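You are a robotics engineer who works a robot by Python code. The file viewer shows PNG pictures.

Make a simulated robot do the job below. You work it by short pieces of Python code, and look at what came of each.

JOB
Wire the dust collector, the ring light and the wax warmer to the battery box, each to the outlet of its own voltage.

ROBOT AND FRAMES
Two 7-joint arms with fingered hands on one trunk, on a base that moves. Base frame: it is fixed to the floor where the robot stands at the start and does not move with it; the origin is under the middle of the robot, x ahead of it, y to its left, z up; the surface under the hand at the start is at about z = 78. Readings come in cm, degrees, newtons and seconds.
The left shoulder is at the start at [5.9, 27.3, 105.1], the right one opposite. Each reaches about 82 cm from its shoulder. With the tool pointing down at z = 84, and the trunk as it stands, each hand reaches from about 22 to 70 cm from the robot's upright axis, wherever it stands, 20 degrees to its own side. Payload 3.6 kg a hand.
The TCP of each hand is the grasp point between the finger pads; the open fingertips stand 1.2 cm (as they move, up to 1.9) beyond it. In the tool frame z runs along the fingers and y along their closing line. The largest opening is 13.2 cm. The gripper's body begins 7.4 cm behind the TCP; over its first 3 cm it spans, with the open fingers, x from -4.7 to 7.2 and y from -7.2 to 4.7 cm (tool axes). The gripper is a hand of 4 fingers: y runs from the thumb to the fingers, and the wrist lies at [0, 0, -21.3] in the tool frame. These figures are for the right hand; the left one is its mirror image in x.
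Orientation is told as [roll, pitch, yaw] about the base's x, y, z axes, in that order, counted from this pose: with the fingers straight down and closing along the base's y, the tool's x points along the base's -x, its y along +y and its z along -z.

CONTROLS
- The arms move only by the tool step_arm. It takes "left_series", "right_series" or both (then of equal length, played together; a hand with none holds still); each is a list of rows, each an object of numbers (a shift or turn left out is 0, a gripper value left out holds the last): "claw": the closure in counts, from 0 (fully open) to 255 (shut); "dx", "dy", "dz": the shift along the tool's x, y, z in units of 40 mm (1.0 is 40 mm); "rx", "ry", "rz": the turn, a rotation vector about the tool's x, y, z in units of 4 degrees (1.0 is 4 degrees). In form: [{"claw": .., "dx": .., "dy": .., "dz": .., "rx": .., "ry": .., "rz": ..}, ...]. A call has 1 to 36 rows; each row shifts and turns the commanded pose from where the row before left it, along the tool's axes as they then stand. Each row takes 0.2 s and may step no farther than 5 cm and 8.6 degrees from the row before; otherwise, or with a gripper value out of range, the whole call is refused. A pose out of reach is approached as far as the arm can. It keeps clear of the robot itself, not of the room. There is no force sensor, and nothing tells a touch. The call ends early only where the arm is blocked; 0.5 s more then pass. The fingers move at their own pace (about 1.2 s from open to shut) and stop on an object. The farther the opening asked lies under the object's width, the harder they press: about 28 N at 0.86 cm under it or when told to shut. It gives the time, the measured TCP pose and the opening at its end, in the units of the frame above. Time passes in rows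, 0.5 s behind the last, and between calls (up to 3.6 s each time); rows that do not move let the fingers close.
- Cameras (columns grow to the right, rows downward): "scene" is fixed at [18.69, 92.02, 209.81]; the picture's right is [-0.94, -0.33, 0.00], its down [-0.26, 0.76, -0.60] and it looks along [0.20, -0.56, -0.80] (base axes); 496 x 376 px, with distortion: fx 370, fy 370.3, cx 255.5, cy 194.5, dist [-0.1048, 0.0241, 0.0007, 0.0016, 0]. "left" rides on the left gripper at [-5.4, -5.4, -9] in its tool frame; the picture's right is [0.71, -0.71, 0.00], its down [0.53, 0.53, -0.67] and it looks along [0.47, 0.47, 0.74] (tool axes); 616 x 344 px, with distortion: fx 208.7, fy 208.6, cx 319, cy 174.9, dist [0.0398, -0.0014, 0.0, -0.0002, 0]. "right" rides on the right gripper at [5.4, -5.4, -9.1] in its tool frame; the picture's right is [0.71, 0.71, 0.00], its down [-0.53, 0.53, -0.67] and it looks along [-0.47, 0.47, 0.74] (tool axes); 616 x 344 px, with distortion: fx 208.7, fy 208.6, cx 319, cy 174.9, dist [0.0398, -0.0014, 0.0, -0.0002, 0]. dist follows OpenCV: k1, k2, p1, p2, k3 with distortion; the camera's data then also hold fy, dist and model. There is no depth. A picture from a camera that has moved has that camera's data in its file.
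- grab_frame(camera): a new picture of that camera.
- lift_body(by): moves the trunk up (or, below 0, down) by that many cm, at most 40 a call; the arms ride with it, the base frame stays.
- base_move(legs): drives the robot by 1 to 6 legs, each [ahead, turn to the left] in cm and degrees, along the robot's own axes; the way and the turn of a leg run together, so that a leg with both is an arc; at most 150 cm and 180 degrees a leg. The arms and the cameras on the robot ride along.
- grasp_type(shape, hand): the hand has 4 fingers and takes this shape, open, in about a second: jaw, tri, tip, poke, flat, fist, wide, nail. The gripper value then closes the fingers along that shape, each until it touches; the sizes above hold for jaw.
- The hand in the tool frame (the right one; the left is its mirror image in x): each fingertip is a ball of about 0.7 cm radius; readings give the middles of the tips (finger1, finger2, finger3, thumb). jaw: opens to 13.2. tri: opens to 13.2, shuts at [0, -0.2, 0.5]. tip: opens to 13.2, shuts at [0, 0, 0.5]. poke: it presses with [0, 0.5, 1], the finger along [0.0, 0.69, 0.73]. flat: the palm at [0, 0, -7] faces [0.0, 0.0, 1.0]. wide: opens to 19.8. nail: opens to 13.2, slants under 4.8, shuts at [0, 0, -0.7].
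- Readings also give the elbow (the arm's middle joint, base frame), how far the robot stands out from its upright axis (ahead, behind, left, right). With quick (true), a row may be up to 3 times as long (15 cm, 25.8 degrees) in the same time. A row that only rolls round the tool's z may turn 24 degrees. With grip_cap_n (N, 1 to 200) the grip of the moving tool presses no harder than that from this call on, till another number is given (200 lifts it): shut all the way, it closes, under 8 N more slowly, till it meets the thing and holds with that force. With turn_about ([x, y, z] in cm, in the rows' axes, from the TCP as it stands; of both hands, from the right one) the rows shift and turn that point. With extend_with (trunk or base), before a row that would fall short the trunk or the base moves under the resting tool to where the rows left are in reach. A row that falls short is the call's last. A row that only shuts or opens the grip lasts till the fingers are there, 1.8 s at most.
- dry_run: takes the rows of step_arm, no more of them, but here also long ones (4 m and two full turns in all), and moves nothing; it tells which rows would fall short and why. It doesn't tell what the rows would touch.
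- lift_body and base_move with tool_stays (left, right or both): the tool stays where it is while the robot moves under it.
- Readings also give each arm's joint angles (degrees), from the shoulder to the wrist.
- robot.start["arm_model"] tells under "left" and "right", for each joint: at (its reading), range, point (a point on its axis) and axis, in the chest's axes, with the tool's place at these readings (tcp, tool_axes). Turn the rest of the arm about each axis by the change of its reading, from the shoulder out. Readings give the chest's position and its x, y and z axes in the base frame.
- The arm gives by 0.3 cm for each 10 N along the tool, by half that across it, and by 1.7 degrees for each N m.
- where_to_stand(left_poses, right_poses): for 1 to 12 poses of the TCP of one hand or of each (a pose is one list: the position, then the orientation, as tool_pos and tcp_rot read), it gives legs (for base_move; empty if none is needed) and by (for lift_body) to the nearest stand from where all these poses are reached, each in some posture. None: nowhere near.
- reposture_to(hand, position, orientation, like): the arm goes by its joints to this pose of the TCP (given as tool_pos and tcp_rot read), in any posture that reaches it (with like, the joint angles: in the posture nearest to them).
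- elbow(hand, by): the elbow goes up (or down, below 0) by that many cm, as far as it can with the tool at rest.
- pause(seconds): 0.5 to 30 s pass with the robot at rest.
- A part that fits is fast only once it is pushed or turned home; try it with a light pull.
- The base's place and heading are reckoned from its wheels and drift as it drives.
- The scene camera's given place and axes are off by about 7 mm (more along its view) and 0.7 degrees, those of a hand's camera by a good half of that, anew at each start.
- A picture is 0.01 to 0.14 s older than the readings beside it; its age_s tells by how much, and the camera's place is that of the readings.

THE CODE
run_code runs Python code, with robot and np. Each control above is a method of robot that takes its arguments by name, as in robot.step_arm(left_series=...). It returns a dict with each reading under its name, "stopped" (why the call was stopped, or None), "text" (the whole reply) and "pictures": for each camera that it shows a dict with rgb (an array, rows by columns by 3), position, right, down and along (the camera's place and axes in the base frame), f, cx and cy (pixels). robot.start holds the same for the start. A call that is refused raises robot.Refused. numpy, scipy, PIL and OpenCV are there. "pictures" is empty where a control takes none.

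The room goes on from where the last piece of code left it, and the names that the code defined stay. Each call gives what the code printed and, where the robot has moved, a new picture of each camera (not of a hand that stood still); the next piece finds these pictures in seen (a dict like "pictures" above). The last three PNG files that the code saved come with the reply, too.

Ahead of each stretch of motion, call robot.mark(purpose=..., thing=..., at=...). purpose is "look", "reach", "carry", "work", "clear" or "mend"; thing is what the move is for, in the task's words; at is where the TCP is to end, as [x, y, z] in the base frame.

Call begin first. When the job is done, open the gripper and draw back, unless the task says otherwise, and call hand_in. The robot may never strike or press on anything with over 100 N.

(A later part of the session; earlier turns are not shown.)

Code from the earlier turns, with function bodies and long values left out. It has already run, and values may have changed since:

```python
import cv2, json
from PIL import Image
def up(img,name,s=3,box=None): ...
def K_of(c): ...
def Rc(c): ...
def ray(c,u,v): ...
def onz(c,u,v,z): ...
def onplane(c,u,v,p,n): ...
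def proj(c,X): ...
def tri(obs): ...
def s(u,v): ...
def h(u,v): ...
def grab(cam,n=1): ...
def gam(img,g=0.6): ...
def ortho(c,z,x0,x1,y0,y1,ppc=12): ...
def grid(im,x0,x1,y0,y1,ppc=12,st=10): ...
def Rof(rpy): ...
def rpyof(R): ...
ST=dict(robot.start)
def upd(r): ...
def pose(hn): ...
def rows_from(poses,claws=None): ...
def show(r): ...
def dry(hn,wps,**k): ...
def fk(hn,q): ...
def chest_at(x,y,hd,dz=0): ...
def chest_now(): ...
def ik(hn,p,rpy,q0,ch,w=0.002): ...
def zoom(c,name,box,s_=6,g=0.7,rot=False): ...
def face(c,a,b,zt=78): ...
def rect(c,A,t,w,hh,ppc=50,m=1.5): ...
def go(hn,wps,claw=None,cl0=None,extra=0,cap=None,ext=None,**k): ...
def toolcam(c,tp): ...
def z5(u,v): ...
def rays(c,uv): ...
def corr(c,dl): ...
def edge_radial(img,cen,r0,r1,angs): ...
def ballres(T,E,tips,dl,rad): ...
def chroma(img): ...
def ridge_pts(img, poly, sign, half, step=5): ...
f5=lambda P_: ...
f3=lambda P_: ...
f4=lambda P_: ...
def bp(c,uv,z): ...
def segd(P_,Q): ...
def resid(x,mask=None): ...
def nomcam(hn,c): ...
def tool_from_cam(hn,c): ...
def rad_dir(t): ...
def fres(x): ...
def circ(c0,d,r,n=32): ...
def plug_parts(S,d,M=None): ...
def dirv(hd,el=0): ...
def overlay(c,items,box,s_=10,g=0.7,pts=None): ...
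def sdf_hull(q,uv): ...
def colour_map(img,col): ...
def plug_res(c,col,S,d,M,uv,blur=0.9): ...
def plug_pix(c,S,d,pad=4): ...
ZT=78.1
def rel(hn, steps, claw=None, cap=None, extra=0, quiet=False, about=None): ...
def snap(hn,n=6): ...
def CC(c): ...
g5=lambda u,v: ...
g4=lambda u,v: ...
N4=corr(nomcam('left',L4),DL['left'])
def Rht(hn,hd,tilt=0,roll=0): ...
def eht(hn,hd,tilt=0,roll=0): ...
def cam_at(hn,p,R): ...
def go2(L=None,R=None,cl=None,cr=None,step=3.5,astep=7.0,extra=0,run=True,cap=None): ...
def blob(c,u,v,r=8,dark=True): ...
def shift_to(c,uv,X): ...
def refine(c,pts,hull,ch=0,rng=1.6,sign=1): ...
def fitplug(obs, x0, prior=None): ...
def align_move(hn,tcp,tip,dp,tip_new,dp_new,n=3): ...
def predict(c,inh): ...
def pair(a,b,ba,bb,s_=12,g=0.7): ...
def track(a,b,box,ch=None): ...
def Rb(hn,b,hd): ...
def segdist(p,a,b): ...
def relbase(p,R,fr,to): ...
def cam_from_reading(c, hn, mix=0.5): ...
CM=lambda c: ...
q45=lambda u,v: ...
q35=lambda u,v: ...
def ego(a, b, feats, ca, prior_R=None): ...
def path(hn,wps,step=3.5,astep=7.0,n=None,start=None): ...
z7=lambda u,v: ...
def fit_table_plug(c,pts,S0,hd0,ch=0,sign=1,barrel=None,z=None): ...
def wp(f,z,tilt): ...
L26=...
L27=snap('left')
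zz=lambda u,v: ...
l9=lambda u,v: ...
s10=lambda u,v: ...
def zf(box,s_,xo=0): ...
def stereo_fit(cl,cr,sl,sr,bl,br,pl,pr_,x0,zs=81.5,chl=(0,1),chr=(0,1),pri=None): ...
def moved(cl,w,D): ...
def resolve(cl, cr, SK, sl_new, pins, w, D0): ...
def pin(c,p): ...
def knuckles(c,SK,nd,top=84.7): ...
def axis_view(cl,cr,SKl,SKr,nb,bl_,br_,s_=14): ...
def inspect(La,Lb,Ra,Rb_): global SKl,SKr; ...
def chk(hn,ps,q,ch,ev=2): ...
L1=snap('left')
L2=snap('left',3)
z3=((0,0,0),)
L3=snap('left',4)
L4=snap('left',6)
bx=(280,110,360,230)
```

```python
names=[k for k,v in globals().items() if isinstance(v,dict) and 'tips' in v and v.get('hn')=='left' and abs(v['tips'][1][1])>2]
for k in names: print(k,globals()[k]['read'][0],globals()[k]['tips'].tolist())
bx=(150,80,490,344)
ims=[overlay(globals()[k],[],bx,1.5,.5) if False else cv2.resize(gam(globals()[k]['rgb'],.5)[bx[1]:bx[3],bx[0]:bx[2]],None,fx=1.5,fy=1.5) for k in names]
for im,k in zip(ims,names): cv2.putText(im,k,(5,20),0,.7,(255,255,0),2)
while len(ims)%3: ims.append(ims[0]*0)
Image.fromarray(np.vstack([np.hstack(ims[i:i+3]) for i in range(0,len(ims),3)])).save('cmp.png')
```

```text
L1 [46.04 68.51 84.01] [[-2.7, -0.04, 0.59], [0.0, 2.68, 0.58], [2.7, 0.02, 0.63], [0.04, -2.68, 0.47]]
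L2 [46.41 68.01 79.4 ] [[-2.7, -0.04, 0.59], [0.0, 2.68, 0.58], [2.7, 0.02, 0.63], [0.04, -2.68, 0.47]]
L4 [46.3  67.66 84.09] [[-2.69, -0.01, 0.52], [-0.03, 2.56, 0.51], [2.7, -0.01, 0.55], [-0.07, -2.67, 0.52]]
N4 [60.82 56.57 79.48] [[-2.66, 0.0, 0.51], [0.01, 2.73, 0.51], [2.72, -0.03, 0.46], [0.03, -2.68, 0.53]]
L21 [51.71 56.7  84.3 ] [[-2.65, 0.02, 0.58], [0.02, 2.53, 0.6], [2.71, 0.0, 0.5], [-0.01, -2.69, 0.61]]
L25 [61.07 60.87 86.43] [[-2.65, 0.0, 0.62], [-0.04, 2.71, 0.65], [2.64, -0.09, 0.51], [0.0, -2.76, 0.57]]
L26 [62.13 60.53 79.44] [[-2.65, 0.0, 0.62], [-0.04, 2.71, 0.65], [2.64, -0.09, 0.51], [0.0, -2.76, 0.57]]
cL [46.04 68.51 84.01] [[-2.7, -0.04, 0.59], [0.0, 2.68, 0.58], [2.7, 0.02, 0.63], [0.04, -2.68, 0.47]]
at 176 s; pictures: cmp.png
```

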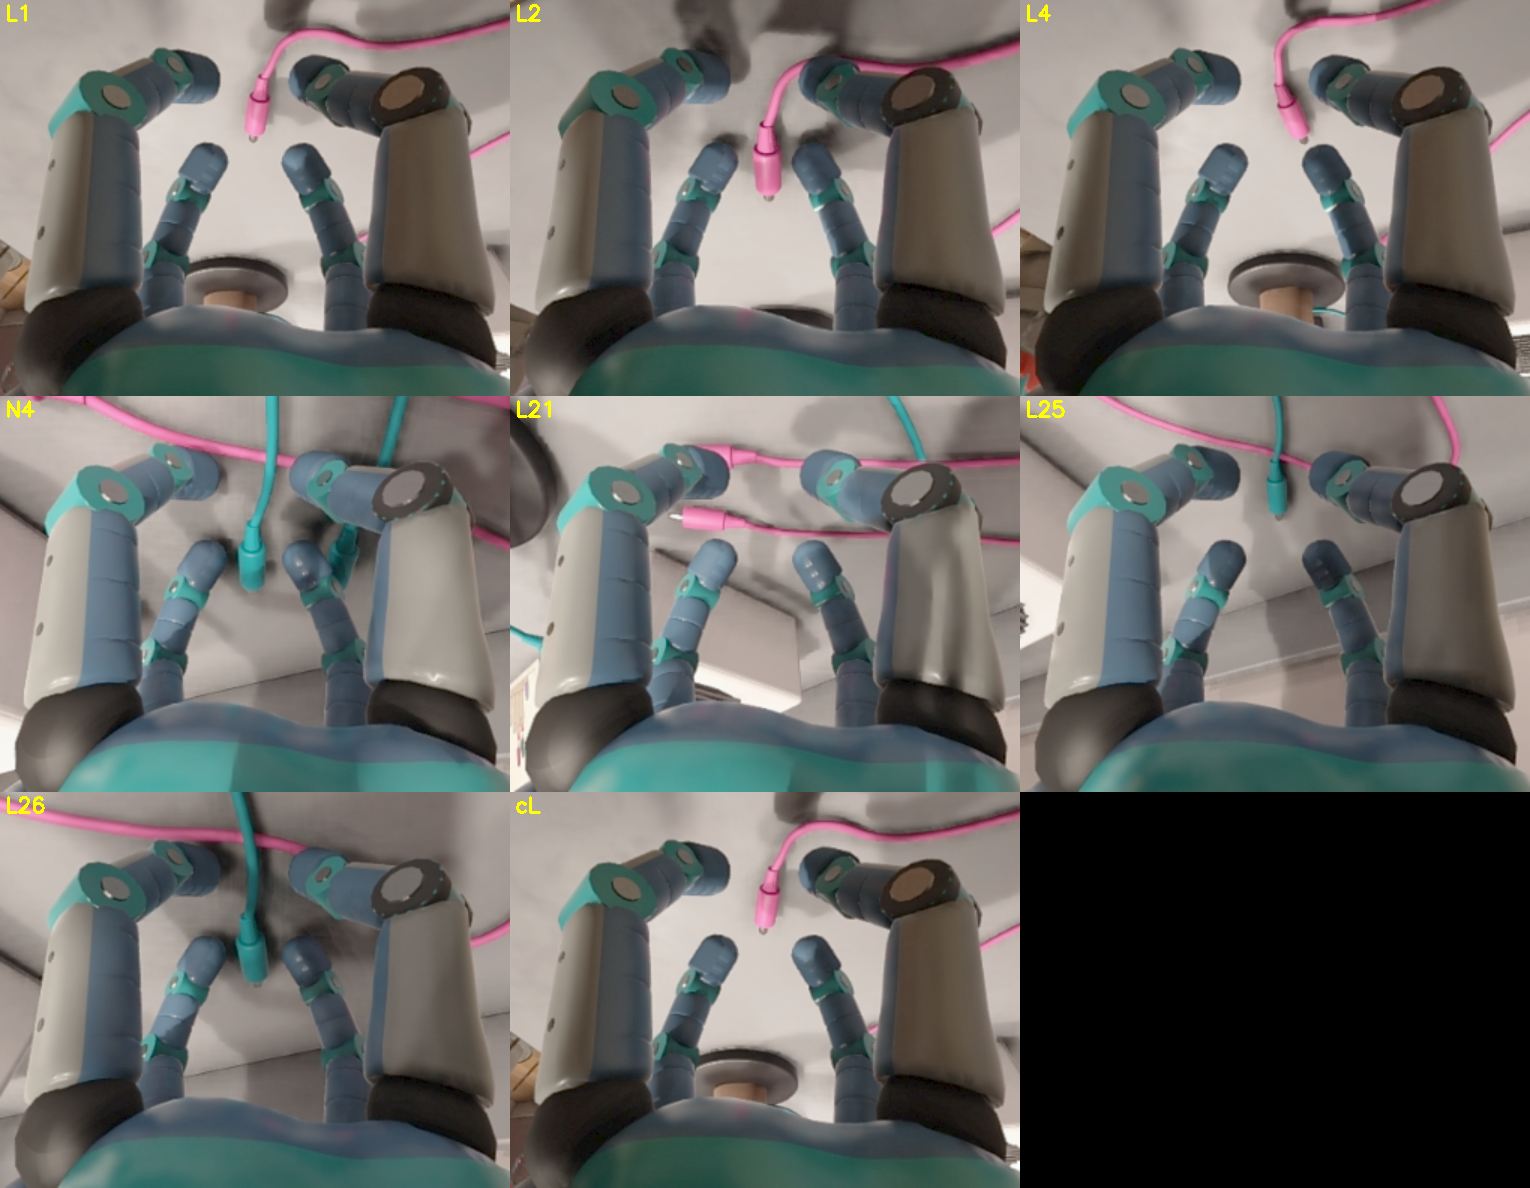

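```python
c4=CM(L4);Z=zf((270,100,390,210),8)
body=Z([(415,410),(440,475),(470,548),(520,378),(552,445),(582,515),(505,580),(565,562)])
rel_=Z([(400,320),(412,380),(450,305),(485,350),(415,284)])
x0=np.r_[46.3,65.5,ZT+.575,-77,0];pri=(x0.copy(),np.array([1,1,0.01,20,0.05]))
x4,sd,fu=fitplug([(c4,0,body,.4),(c4,1,rel_,.6),(c4,2,Z([(560,610),(530,592),(578,585)]),.8)],x0,pri);print(x4,sd,np.round(fu,1),c4['tcp'][0])
Image.fromarray(overlay(c4,[(x4[:3],dirv(x4[3]))],(305,120,355,185),12)).save('l.png')
Z=zf((250,100,390,250),6);Z1=zf((250,120,390,290),6)
for a,b in [((437,150),(427,478)),((412,318),(435,672)),((455,65),(425,375))]:
    print(tri([(CM(L1),*Z1([a])[0]),(CM(L2),*Z([b])[0])]))
print([onz(c4,u,v,78.35) for u,v in zf((270,100,390,210),8)([(425,280),(418,160),(440,70),(500,10)])])
```

```text
[ 46.33  65.19  78.68 -82.36   0.  ] [0.02 0.03 0.01 0.82 0.05] [-0.9  0.8  2.5  0.4  1.2  1.   0.6  0.1 -0.2  1.7 -1.   0.5  0.4 -0.7  0.  -0.3  0.  -0.3  0.  -0.3  0. ] [46.23 67.59 84.02]
(array([46.16, 66.58, 78.83]), [0.0, 0.0])
(array([45.58, 64.07, 79.34]), [0.02, 0.02])
(array([46.48, 67.77, 78.67]), [0.03, 0.03])
[array([46.22, 66.38, 78.35]), array([46.47, 67.65, 78.35]), array([46.89, 68.46, 78.35]), array([47.53, 68.86, 78.35])]
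at 176 s; pictures: l.png
```

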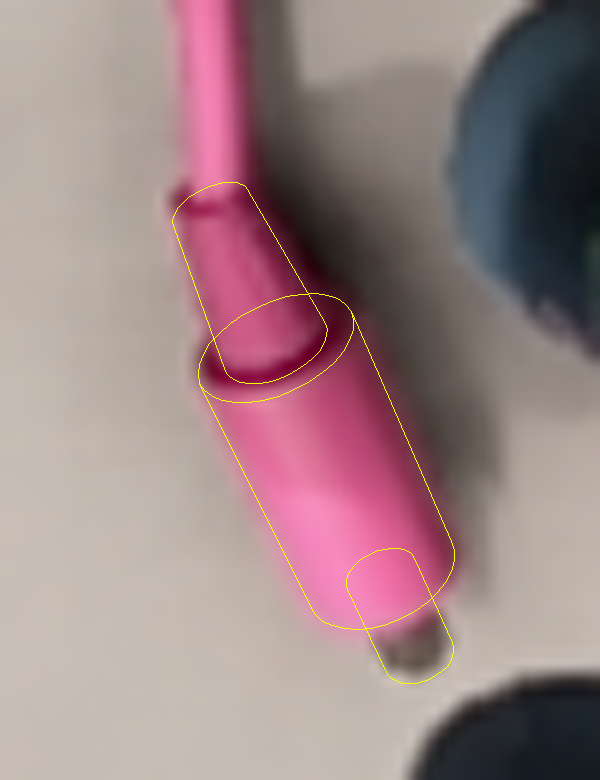

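```python
rgb=L4['rgb'].astype(float);mask=(rgb[...,0]-rgb[...,1])>45
cord=[]
for u in range(332,400,4):
    vs=np.nonzero(mask[70:112,u])[0]
    if len(vs): cord.append(onz(c4,u,70+vs.mean(),78.35))
cord=[onz(c4,u,v,78.35) for u,v in zf((270,100,390,210),8)([(425,280),(418,160),(425,110),(455,48)])]+cord
cord=np.array(cord);print(cord[:12,:2].T)
S4=np.array([46.32,65.2,78.68]);d4=dirv(-84)
def clear(tcp,hd,r):
    out=[]
    for a in(45,-45,135,-135):
        t=np.r_[(tcp+r*dirv(hd+a))[:2],78.8]
        dc=min(segdist(t,cord[i],cord[i+1]) for i in range(len(cord)-1))-.95
        s=(t-S4)@d4;lat=np.linalg.norm(t-S4-s*d4)
        db=np.hypot(max(0,lat-.575),max(0,-s,s-2.2))-.7;dr=np.hypot(max(0,lat-.35),max(0,-1.2-s,s))-.7
        out.append(min(dc,db,dr))
    return np.round(out,2)
for hd in(-88,-94,-100,-106):
    tcp=S4-.5*d4-1.0*dirv(hd)
    for r_ in(1.9,2.1,2.3): print(hd,r_,tcp[:2],clear(tcp,hd,r_))
```

```text
[[46.22 46.47 46.66 47.07 47.53 47.84 48.13 48.43 48.7  48.98 49.25 49.52]
 [66.38 67.65 68.12 68.63 68.84 68.91 68.94 69.01 68.97 68.93 68.89 68.82]]
-88 1.9 [46.23 66.7 ] [ 0.05  0.13 -0.13  0.77]
-88 2.1 [46.23 66.7 ] [ 0.18  0.25 -0.19  0.94]
-88 2.3 [46.23 66.7 ] [ 0.31  0.4  -0.27  1.12]
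-94 1.9 [46.34 66.69] [-0.01  0.2   0.07  0.58]
-94 2.1 [46.34 66.69] [0.11 0.32 0.   0.75]
-94 2.3 [46.34 66.69] [ 0.22  0.45 -0.09  0.92]
-100 1.9 [46.44 66.68] [-0.07  0.28  0.28  0.39]
-100 2.1 [46.44 66.68] [0.02 0.39 0.2  0.54]
-100 2.3 [46.44 66.68] [0.12 0.52 0.11 0.7 ]
-106 1.9 [46.54 66.66] [-0.15  0.33  0.49  0.18]
-106 2.1 [46.54 66.66] [-0.07  0.46  0.42  0.32]
-106 2.3 [46.54 66.66] [0.   0.59 0.34 0.47]
at 176 s; pictures: none, as the robot has not moved
```

```python
tg=np.r_[46.41,66.69,79.25]
robot.mark(purpose='mend',thing='pink cable plug',at=[float(v) for v in tg])
D=tg-c4['tcp'][0];print(D)
r=rel('left',[((D[0]*.6,D[1]*.6,D[2]*.3),(0,0,4)),((D[0]*.4,D[1]*.4,D[2]*.35),(0,0,3)),((0,0,D[2]*.25),),((0,0,D[2]*.1),)],claw=195)
L5_=snap('left',4);print(CM(L5_)['tcp'][0])
zoom(L5_,'l.png',(250,100,390,250),6)
```

```text
[ 0.18 -0.9  -4.77]
stopped None t 176.9 left [46.41, 66.57, 79.37] [0.3, 0.4, 126.8] w 3.08 [[-2.1, -0.05, 0.43], [0.01, 2.19, 0.53], [2.19, 0.06, 0.52], [0.0, -2.16, 0.43]]
[46.38 66.54 79.34]
at 177 s; pictures: scene, left, l.png
```

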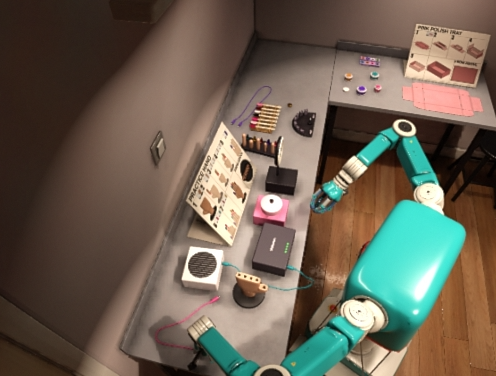

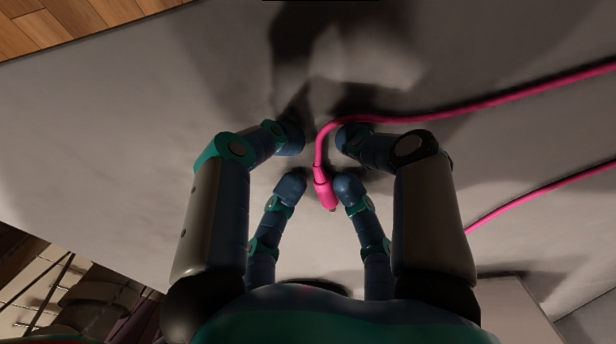

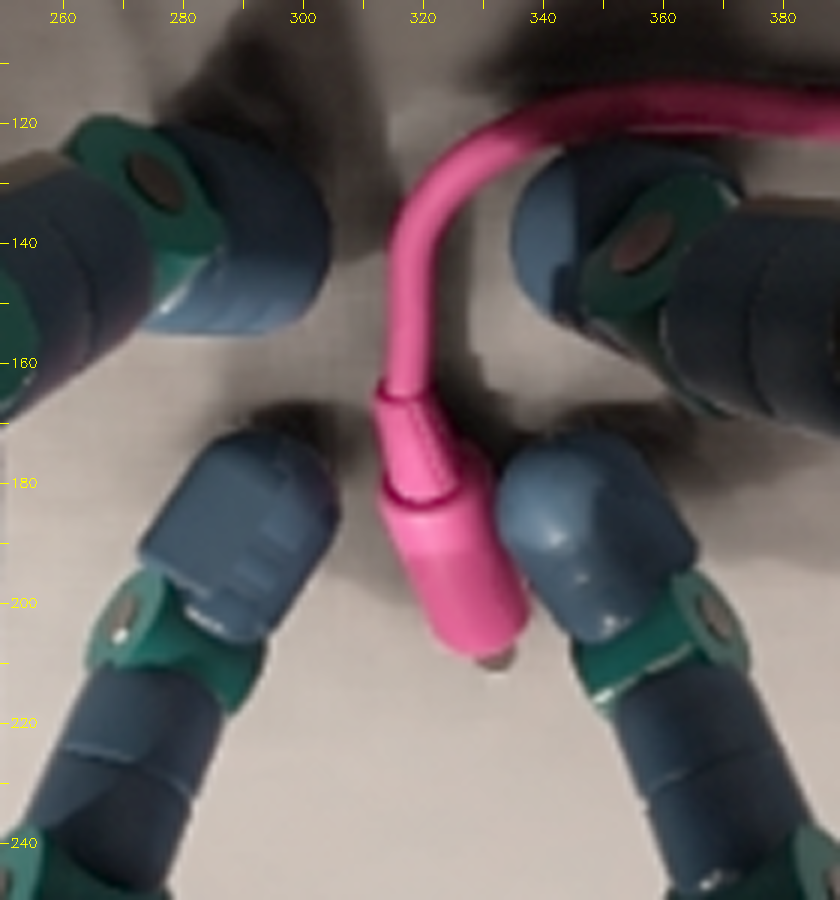

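```python
r=rel('left',[((0,0.05,0.03),),z3,z3,z3,z3],claw=[200,210,221,235,255],cap=15,extra=1)
L6_=snap('left',4)
zoom(L6_,'l.png',(250,100,390,250),6)
```

```text
stopped None t 179.2 left [46.41, 66.58, 79.37] [0.3, 0.4, 126.8] w 1.23 [[-0.44, 0.01, -0.02], [0.01, 0.94, 0.23], [0.92, 0.0, 0.33], [0.05, -0.62, 0.09]]
at 179 s; pictures: scene, left, l.png
```

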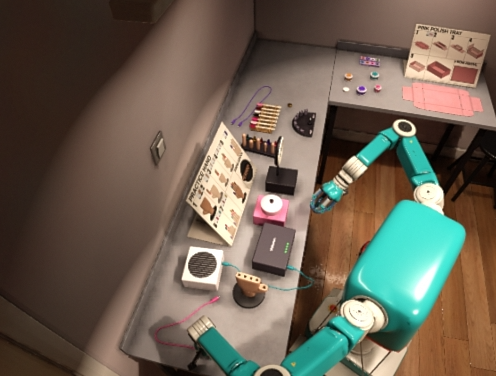

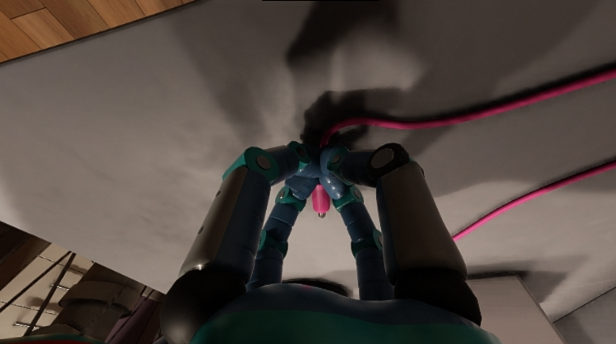

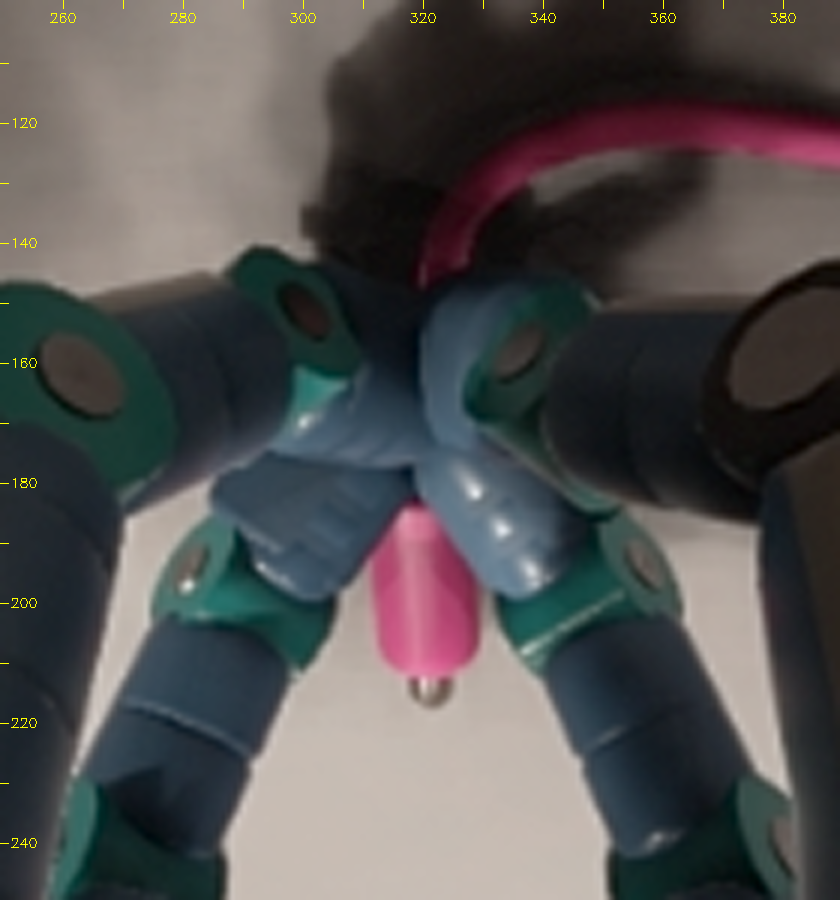

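```python
ch=chest_now();q=np.array(ST['left_joint angles'])
WC=[((45.8,66.6,86),eht('left',-96)),((36,65,102),rpyof(Rb('left',(-.5,0,1),-75))),((26,62,114),rpyof(Rb('left',(-1.1,-.1,1),-50)))]
for w in WC: print(w)
q2=chk('left',path('left',WC),q,ch)
st=(np.array(WC[-1][0],float),Rof(WC[-1][1]))
WD=[((27,44,101),rpyof(Rb('left',(-.4,0,1),-25))),((25,26,88),eht('left',0)),((23.6,21.5,82.3),eht('left',3))]
q3=chk('left',path('left',WD,start=st),q2,ch)
d=robot.dry_run(left_series=rows_from(path('left',WC+WD,step=4.5,astep=8)));print(d['text'])
```

```text
((45.8, 66.6, 86), array([  0.,   0., 129.]))
((36, 65, 102), array([-14.04,  22.79, 147.16]))
((26, 62, 114), array([-11.06,  46.85, 170.2 ]))
0 [46.4 66.6 79.4] [  95.  101. -111.   99.  105.  -65. -114.] 0.0 [ 22.  77. 112.]
2 [46.  66.6 84.6] [ 101.  105. -108.  100.  105.  -74. -112.] 0.0 [ 20.  78. 113.]
4 [44.  66.4 91. ] [ 107.  113. -101.  107.  103.  -83. -104.] 0.0 [ 17.  80. 113.]
6 [40.3 65.8 96.5] [112. 124. -93. 121. 100. -86. -91.] 0.0 [ 11.  82. 112.]
8 [ 36.2  65.  101.8] [118. 133. -84. 132. 100. -91. -78.] 0.0 [  6.  82. 110.]
10 [ 32.1  64.  107.1] [124. 136. -72. 137. 105. -98. -64.] 0.0 [  5.  83. 108.]
12 [ 28.1  62.7 111.7] [ 130.  134.  -59.  141.  110. -107.  -48.] 0.0 [  6.  83. 109.]
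14 [ 26.  62. 114.] [ 133.  131.  -52.  142.  113. -112.  -38.] 0.0 [  7.  82. 110.]
0 [ 26.  62. 114.] [ 133.  131.  -52.  142.  113. -112.  -38.] 0.0 [  7.  82. 110.]
2 [ 26.4  58.5 111.5] [102. 134. -32. 143. 120. -98. -31.] 0.01 [  3.  81. 114.]
4 [ 26.8  53.5 107.9] [ 67. 146. -13. 143. 130. -76. -25.] 0.37 [ -1.  76. 122.]
6 [ 27.   48.  103.9] [ 24. 123.  32. 143. 123. -86.   9.] 0.02 [ 13.  76. 121.]
8 [27.  42.4 99.9] [  7. 141.  37. 141. 127. -67.  19.] 0.0 [ 13.  69. 128.]
10 [26.6 36.7 96.1] [-29. 146.  66. 133. 122. -70.  38.] 0.0 [ 21.  64. 126.]
12 [25.9 31.  92.3] [-60. 146.  90. 130. 114. -75.  51.] 3.62 [ 28.  64. 119.]
14 [25.  25.9 87.9] [-65. 146.  88. 131. 110. -66.  56.] 8.28 [ 28.  64. 117.]
16 [23.9 22.2 83.3] [-65. 146.  82. 134. 105. -57.  61.] 12.42 [ 28.  64. 117.]
17 [23.6 21.5 82.3] [-65. 146.  81. 135. 103. -56.  61.] 13.25 [ 29.  64. 117.]
left hand would fall short: row 20, 21, 22, 23, 24, 25 (row 20: joint 2 at its end (1 is at the shoulder); short by 1.4 cm and 2.0 degrees; another posture of the arm reaches the last pose; with extend_with the robot looks for a place from which the rows are in reach)
left fingertips at the last pose, as now bent (base frame): [[23.5, 21.3, 81.8], [24.5, 21.0, 81.5], [24.4, 22.2, 81.5], [23.3, 22.0, 81.6]]
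at 179 s; pictures: scene
```

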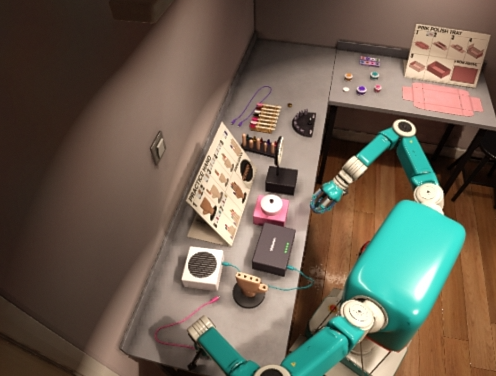

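```python
def tryp(W,step=4.2,astep=7.5,v=False):
    ps=path('left',W,step=step,astep=astep);q=np.array(ST['left_joint angles']);Q=[];E=[]
    for p,R in ps:
        q,e,el=ik('left',p,rpyof(R),q,ch);Q.append(q);E.append(e)
    Q=np.array(Q);d=robot.dry_run(left_series=rows_from(ps))
    print(len(ps),'min',np.round(Q.min(0)),'max',np.round(Q.max(0)),'err',max(E),d['text'][:60].replace('\n',' '))
def endpos(h,P0=np.array([53,51.5,78.5]),Lc=42):
    h=np.array(h,float);Lh=np.sqrt(max(0,Lc**2-(h[2]-P0[2])**2));v=P0[:2]-h[:2];n=np.linalg.norm(v)
    return P0[:2] if n<Lh else h[:2]+v/n*Lh
for pk,b,hd in [((20,78,102),(0,0,1),-60),((18,76,102),(0,-.2,1),-50),((16,74,100),(0.2,0,1),-50),((24,66,110),(0,0,1),-50),((24,66,110),(-.4,-.3,1),-50),((22,70,108),(-.3,0,1),-50),((14,70,96),(0.3,0.2,1),-50)]:
    W=[((45.8,66.6,86),eht('left',-96)),(pk,rpyof(Rb('left',np.array(b)+[1e-6,0,0],hd))),((26,46,97),eht('left',-25)),((25,26,88),eht('left',0)),((23.6,21.5,82.3),eht('left',3))]
    print(pk,b,endpos(pk));tryp(W)
```

```text
(20, 78, 102) (0, 0, 1) [47.14 56.2 ]
28 min [  95.   37. -111.   99.   95. -114. -114.] max [111. 146. -70. 143. 127. -65.  80.] err 3.73 left hand would fall short: row 10, 11 (row 10: joint 2, 6 a
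(18, 76, 102) (0, -0.2, 1) [46.52 56.04]
28 min [  94.   36. -111.   99.   93. -114. -114.] max [112. 146. -62. 142. 129. -65.  81.] err 4.81 left hand would fall short: row 10, 11, 26, 27 (row 10: join
(16, 74, 100) (0.2, 0, 1) [46.83 55.25]
28 min [  91.   36. -111.   99.   93. -114. -114.] max [111. 146. -62. 143. 130. -65.  81.] err 4.55 left hand would fall short: row 10, 11 (row 10: joint 2, 6 a
(24, 66, 110) (0, 0, 1) [48.85 53.58]
26 min [  80.   33. -111.   99.   87. -114. -114.] max [118. 137. -36. 141. 136. -65.  81.] err 0.0 every row is in reach left fingertips at the last pose, as n
(24, 66, 110) (-0.4, -0.3, 1) [48.85 53.58]
26 min [  82.   33. -111.   99.   88. -114. -114.] max [122. 137. -33. 141. 130. -65.  81.] err 0.0 every row is in reach left fingertips at the last pose, as n
(22, 70, 108) (-0.3, 0, 1) [47.67 54.68]
27 min [  95.   36. -111.   99.   93. -114. -114.] max [121. 146. -56. 142. 129. -65.  81.] err 0.76 left hand would fall short: row 21, 22, 23, 24, 25, 26 (row 
(14, 70, 96) (0.3, 0.2, 1) [48.5  53.64]
27 min [ -65.  101. -111.   99.  103. -114. -114.] max [124. 146.  90. 143. 145. -56.  61.] err 13.25 left hand would fall short: row 10, 11, 21, 22, 23, 24, 25,
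at 179 s; pictures: scene
```

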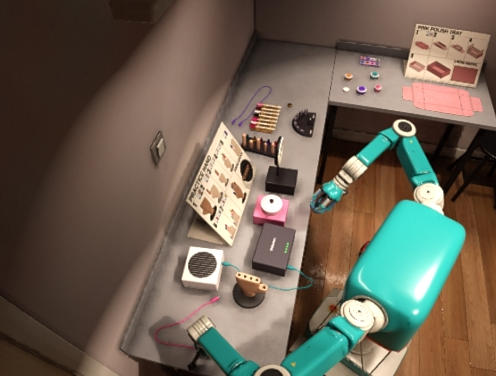

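```python
for pk,b,hd in [((28,60,118),(0,.7,1),-70),((28,60,118),(-.3,.7,1),-70),((28,62,118),(0,1,1),-75),((30,62,119),(-.3,.5,1),-65),((26,62,117),(0.2,.8,1),-70)]:
    W=[((45.8,66.6,86),eht('left',-96)),(pk,rpyof(Rb('left',np.array(b)+[1e-6,0,0],hd))),((29,43,102),rpyof(Rb('left',(0,.25,1),-35))),((25,26,88),eht('left',0)),((23.6,21.5,82.3),eht('left',3))]
    print(pk,b,endpos(pk),endpos(pk,Lc=45));tryp(W)
```

```text
(28, 60, 118) (0, 0.7, 1) [41.51 55.41] [48.41 53.06]
27 min [  95.   36. -111.   96.   92. -114. -114.] max [122. 123. -52. 135. 150. -65.  81.] err 0.0 every row is in reach left fingertips at the last pose, as n
(28, 60, 118) (-0.3, 0.7, 1) [41.51 55.41] [48.41 53.06]
28 min [  95.   37. -111.   99.  100. -110. -114.] max [135. 125. -71. 135. 139. -65.  79.] err 0.0 every row is in reach left fingertips at the last pose, as n
(28, 62, 118) (0, 1, 1) [41.16 56.47] [47.88 53.65]
28 min [  95.   37. -111.   93.   98. -114. -114.] max [125. 127. -72. 135. 152. -65.  80.] err 0.0 every row is in reach left fingertips at the last pose, as n
(30, 62, 119) (-0.3, 0.5, 1) [40.12 57.38] [47.84 53.85]
28 min [  95.   37. -111.   99.   97. -114. -114.] max [128. 121. -61. 136. 135. -65.  80.] err 0.0 every row is in reach left fingertips at the last pose, as n
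(26, 62, 117) (0.2, 0.8, 1) [41.64 55.92] [47.71 53.56]
27 min [  69.   34. -111.   93.   88. -114. -114.] max [118. 133. -35. 134. 163. -65.  81.] err 0.0 every row is in reach left fingertips at the last pose, as n
at 179 s; pictures: scene
```

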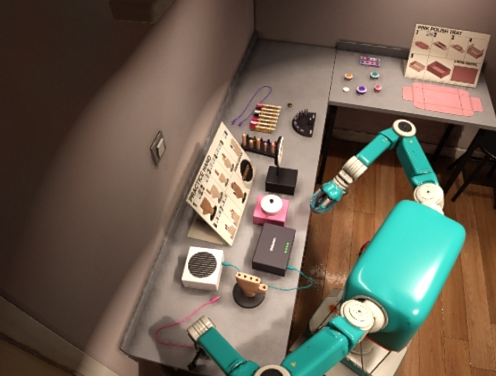

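```python
pk=(27,63,119);Epk=rpyof(Rb('left',(-.3,.8,1),-70))
W=[((45.8,66.6,86),eht('left',-96)),(pk,Epk)]
tryp(W+[((29,43,102),rpyof(Rb('left',(0,.25,1),-35))),((25,26,88),eht('left',0)),((23.6,21.5,82.3),eht('left',3))])
robot.mark(purpose='carry',thing='pink cable plug to the battery box',at=list(pk))
r=go2(L=W,step=3.2)
sc=grab('scene',4);L7_=snap('left',3)
Image.fromarray(grid(ortho(sc,79.1,15,80,10,85,12),15,80,10,85,12)).save('o.png')
```

```text
28 min [  95.   37. -111.   99.   99. -113. -114.] max [135. 128. -70. 135. 141. -65.  79.] err 0.0 every row is in reach left fingertips at the last pose, as n
stopped None t 183.1
left [26.93, 62.88, 118.7] [30.6, 27.5, 162.8] w 1.06 q [135.0, 128.4, -69.8, 103.6, 141.3, -110.8, -63.4] el [9.24, 82.31, 110.13]
right [25.84, 6.78, 90.97] [35.3, -29.9, -7.0] w 0.87 q [78.8, 67.9, -62.5, 134.8, 78.8, -48.1, -21.9] el [0.49, -28.93, 105.61]
at 183 s; pictures: scene, left, o.png
```

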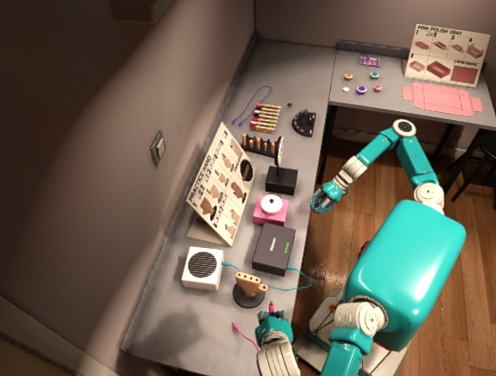

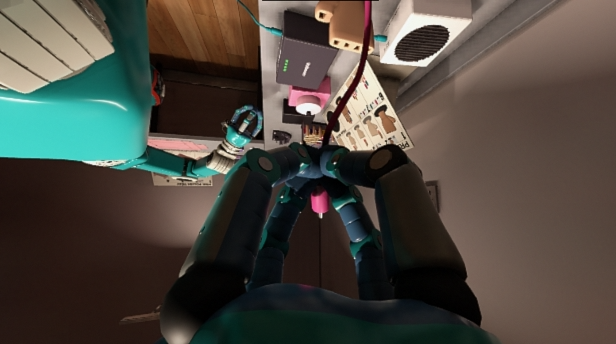

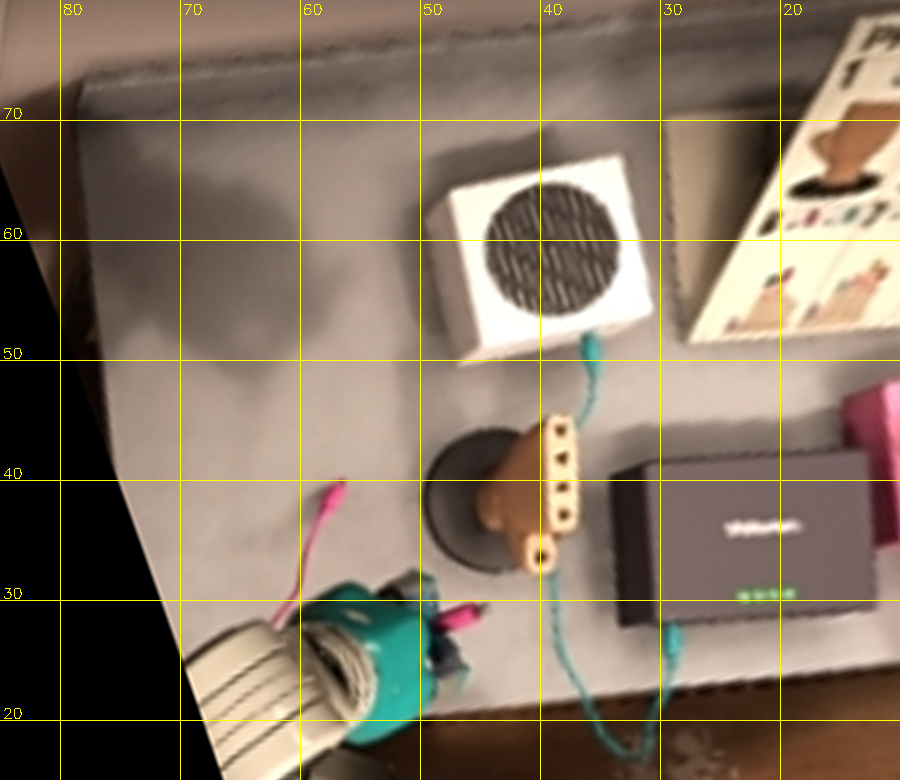

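```python
W=[((29,43,102),rpyof(Rb('left',(0,.25,1),-35))),((25,26,88),eht('left',0)),((23.7,21.5,82.3),eht('left',3))]
robot.mark(purpose='carry',thing='pink cable plug to the battery box 24 V outlet',at=[23.7,21.5,82.3])
r=go2(L=W,step=3.3)
La=snap('left',8);Ra=snap('right',8)
zoom(La,'l.png',(270,160,370,260),10,.55);zoom(Ra,'r.png',(330,60,450,160),10,.55)
```

```text
stopped None t 187.5
left [23.78, 21.51, 82.46] [0.0, 0.2, -131.9] w 1.05 q [115.0, 36.9, -97.7, 120.6, 102.5, -63.4, 78.2] el [34.29, 45.45, 115.87]
right [25.87, 6.77, 90.94] [35.3, -29.8, -7.0] w 0.87 q [79.0, 68.0, -62.4, 134.8, 79.1, -48.2, -21.9] el [0.46, -29.02, 105.45]
at 188 s; pictures: scene, left, l.png, r.png
```

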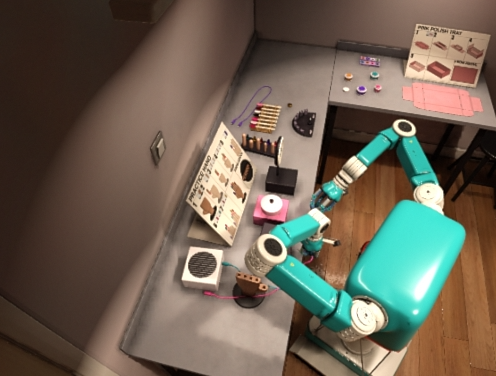

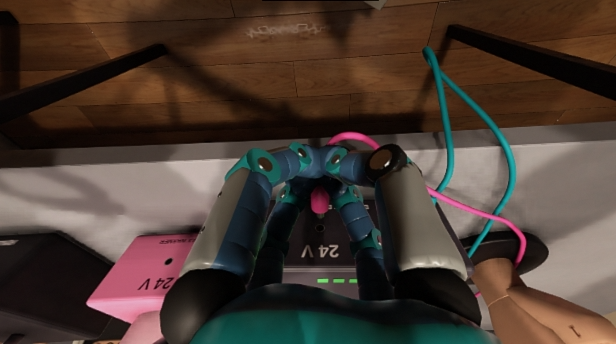

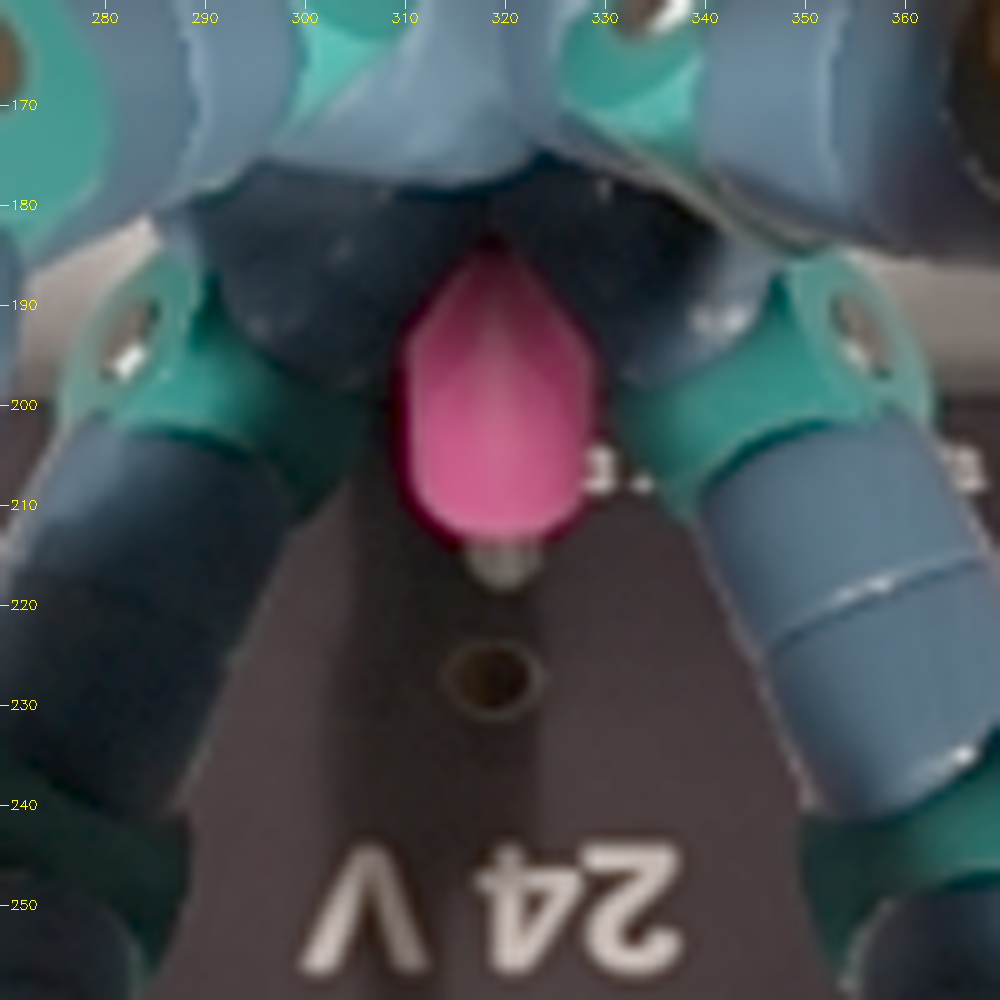

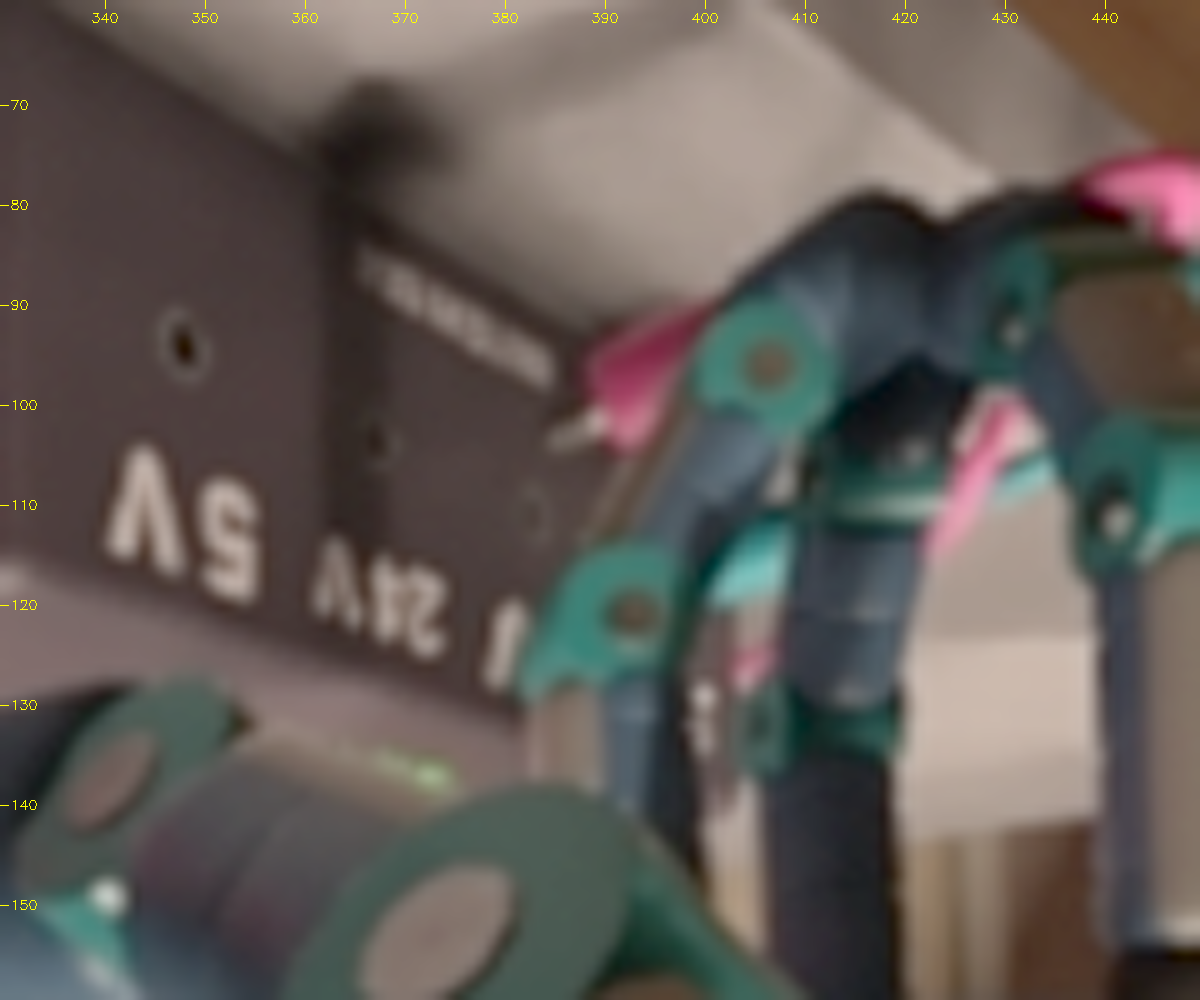

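```python
sc=grab('scene',10)
zoom(sc,'s.png',(180,230,340,340),8,.7)
zoom(La,'l.png',(400,120,616,344),5,.6)
zoom(Ra,'r.png',(380,0,616,200),5,.6)
```

```text
at 188 s; pictures: s.png, l.png, r.png
```

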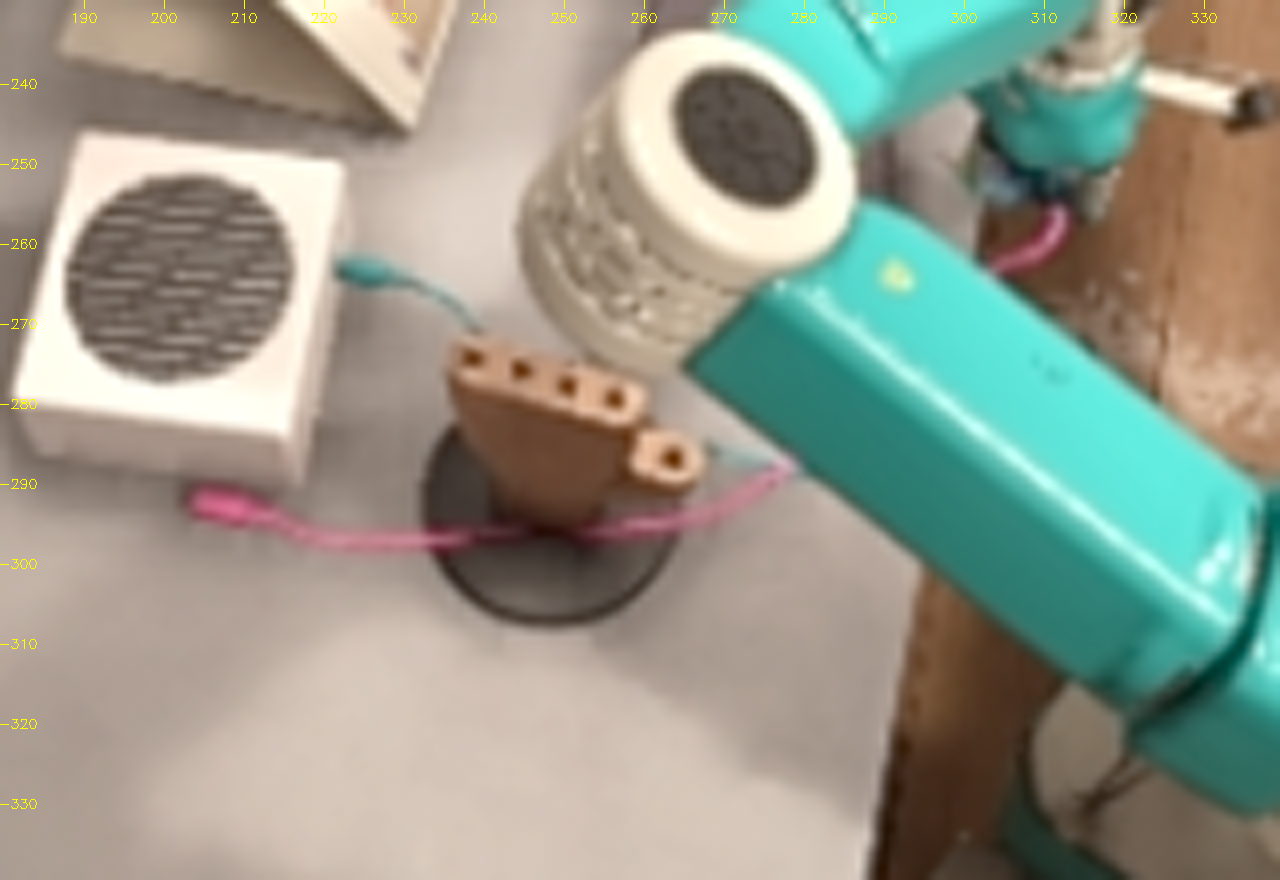

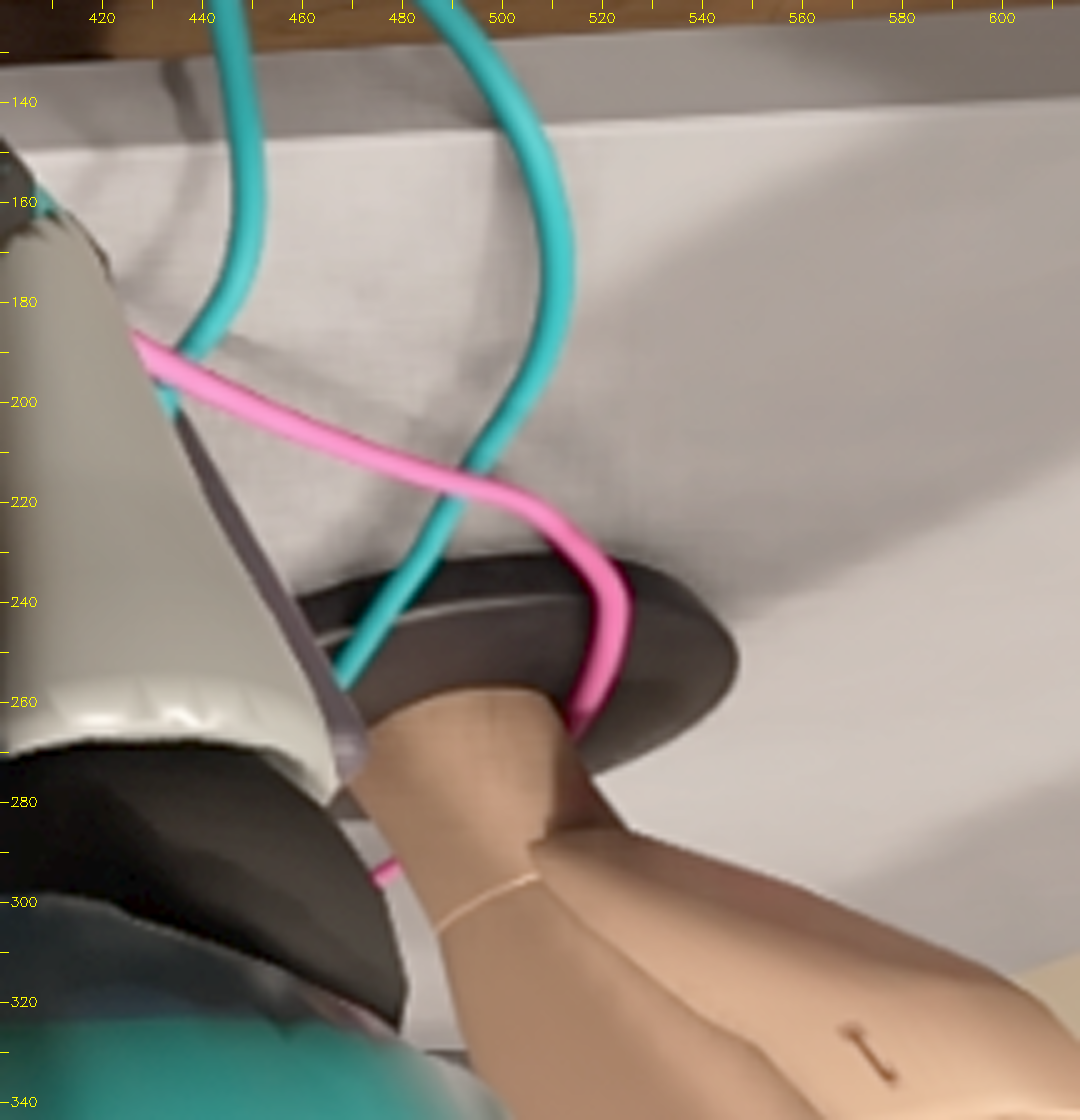

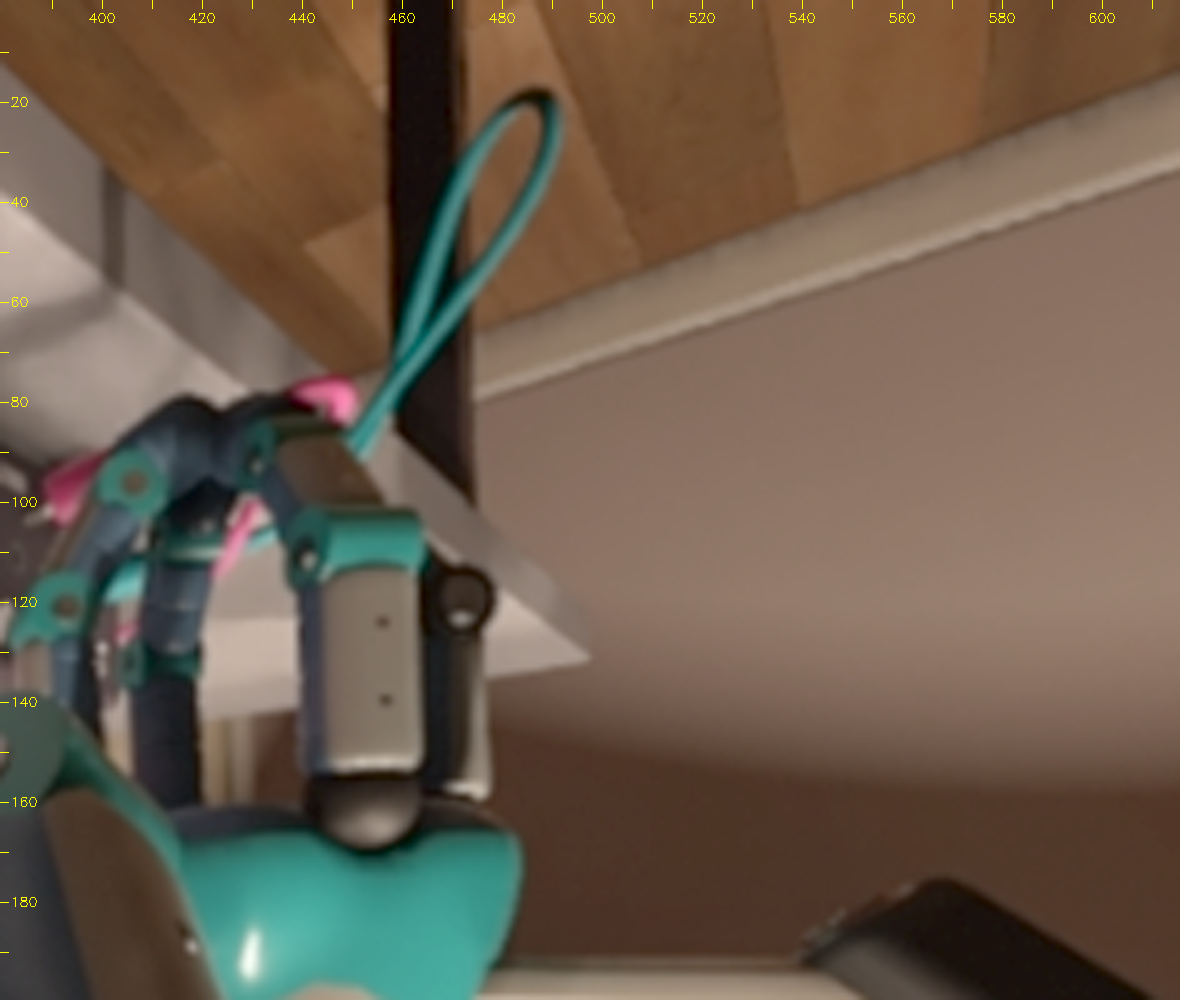

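```python
print([onz(sc,u,v,79.2)+[2.3,-.4,-.7] for u,v in[(203,292),(210,293),(214,294),(217,290),(232,297)]])
def Eb(b,hd): return rpyof(Rb('left',np.array(b,float)+[1e-6,0,0],hd))
for hdp,b in((-35,(-.3,.8,1)),(-50,(-.3,.8,1)),(-35,(-.2,1,1))):
    U=[((22.5,30,88),eht('left',-3)),((24,48,97),Eb((0,.3,1),hdp*.5)),((27,65,119),Eb(b,hdp))]
    Dn=[((25.5,54,118),Eb(b,hdp*.9)),((25,43.3,113.5),Eb((b[0],b[1]*.8,1),hdp*.7)),((25,36,108),Eb((b[0]*.7,b[1]*.55,1),hdp*.5)),((24.7,27.8,98.5),Eb((0,b[1]*.2,1),hdp*.2)),((24,22.5,88.5),eht('left',2)),((23.7,21.5,82.3),eht('left',3))]
    print(hdp,b);tryp(U+Dn,step=4.6,astep=8)
```

```text
[array([56.49, 48.99, 78.5 ]), array([53.89, 48.47, 78.5 ]), array([52.34, 48.33, 78.5 ]), array([51.89, 46.52, 78.5 ]), array([45.65, 47.19, 78.5 ])]
-35 (-0.3, 0.8, 1)
29 min [ 115.   37. -146.  103.  102. -114.  -29.] max [169. 134. -73. 143. 142. -32.  78.] err 2.46 left hand would fall short: row 5, 6, 7, 8, 9, 25, 26, 27, 2
-50 (-0.3, 0.8, 1)
30 min [ 115.   36. -146.  102.  102. -114.  -41.] max [169. 134. -76. 143. 142. -38.  78.] err 2.67 left hand would fall short: row 5, 6, 7, 8, 9 (row 5: joint 
-35 (-0.2, 1, 1)
29 min [ 115.   35. -146.   99.  102. -114.  -27.] max [169. 136. -81. 143. 146. -32.  78.] err 2.42 left hand would fall short: row 5, 6, 7, 8, 9, 24, 25, 26, 2
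at 188 s; pictures: scene
```

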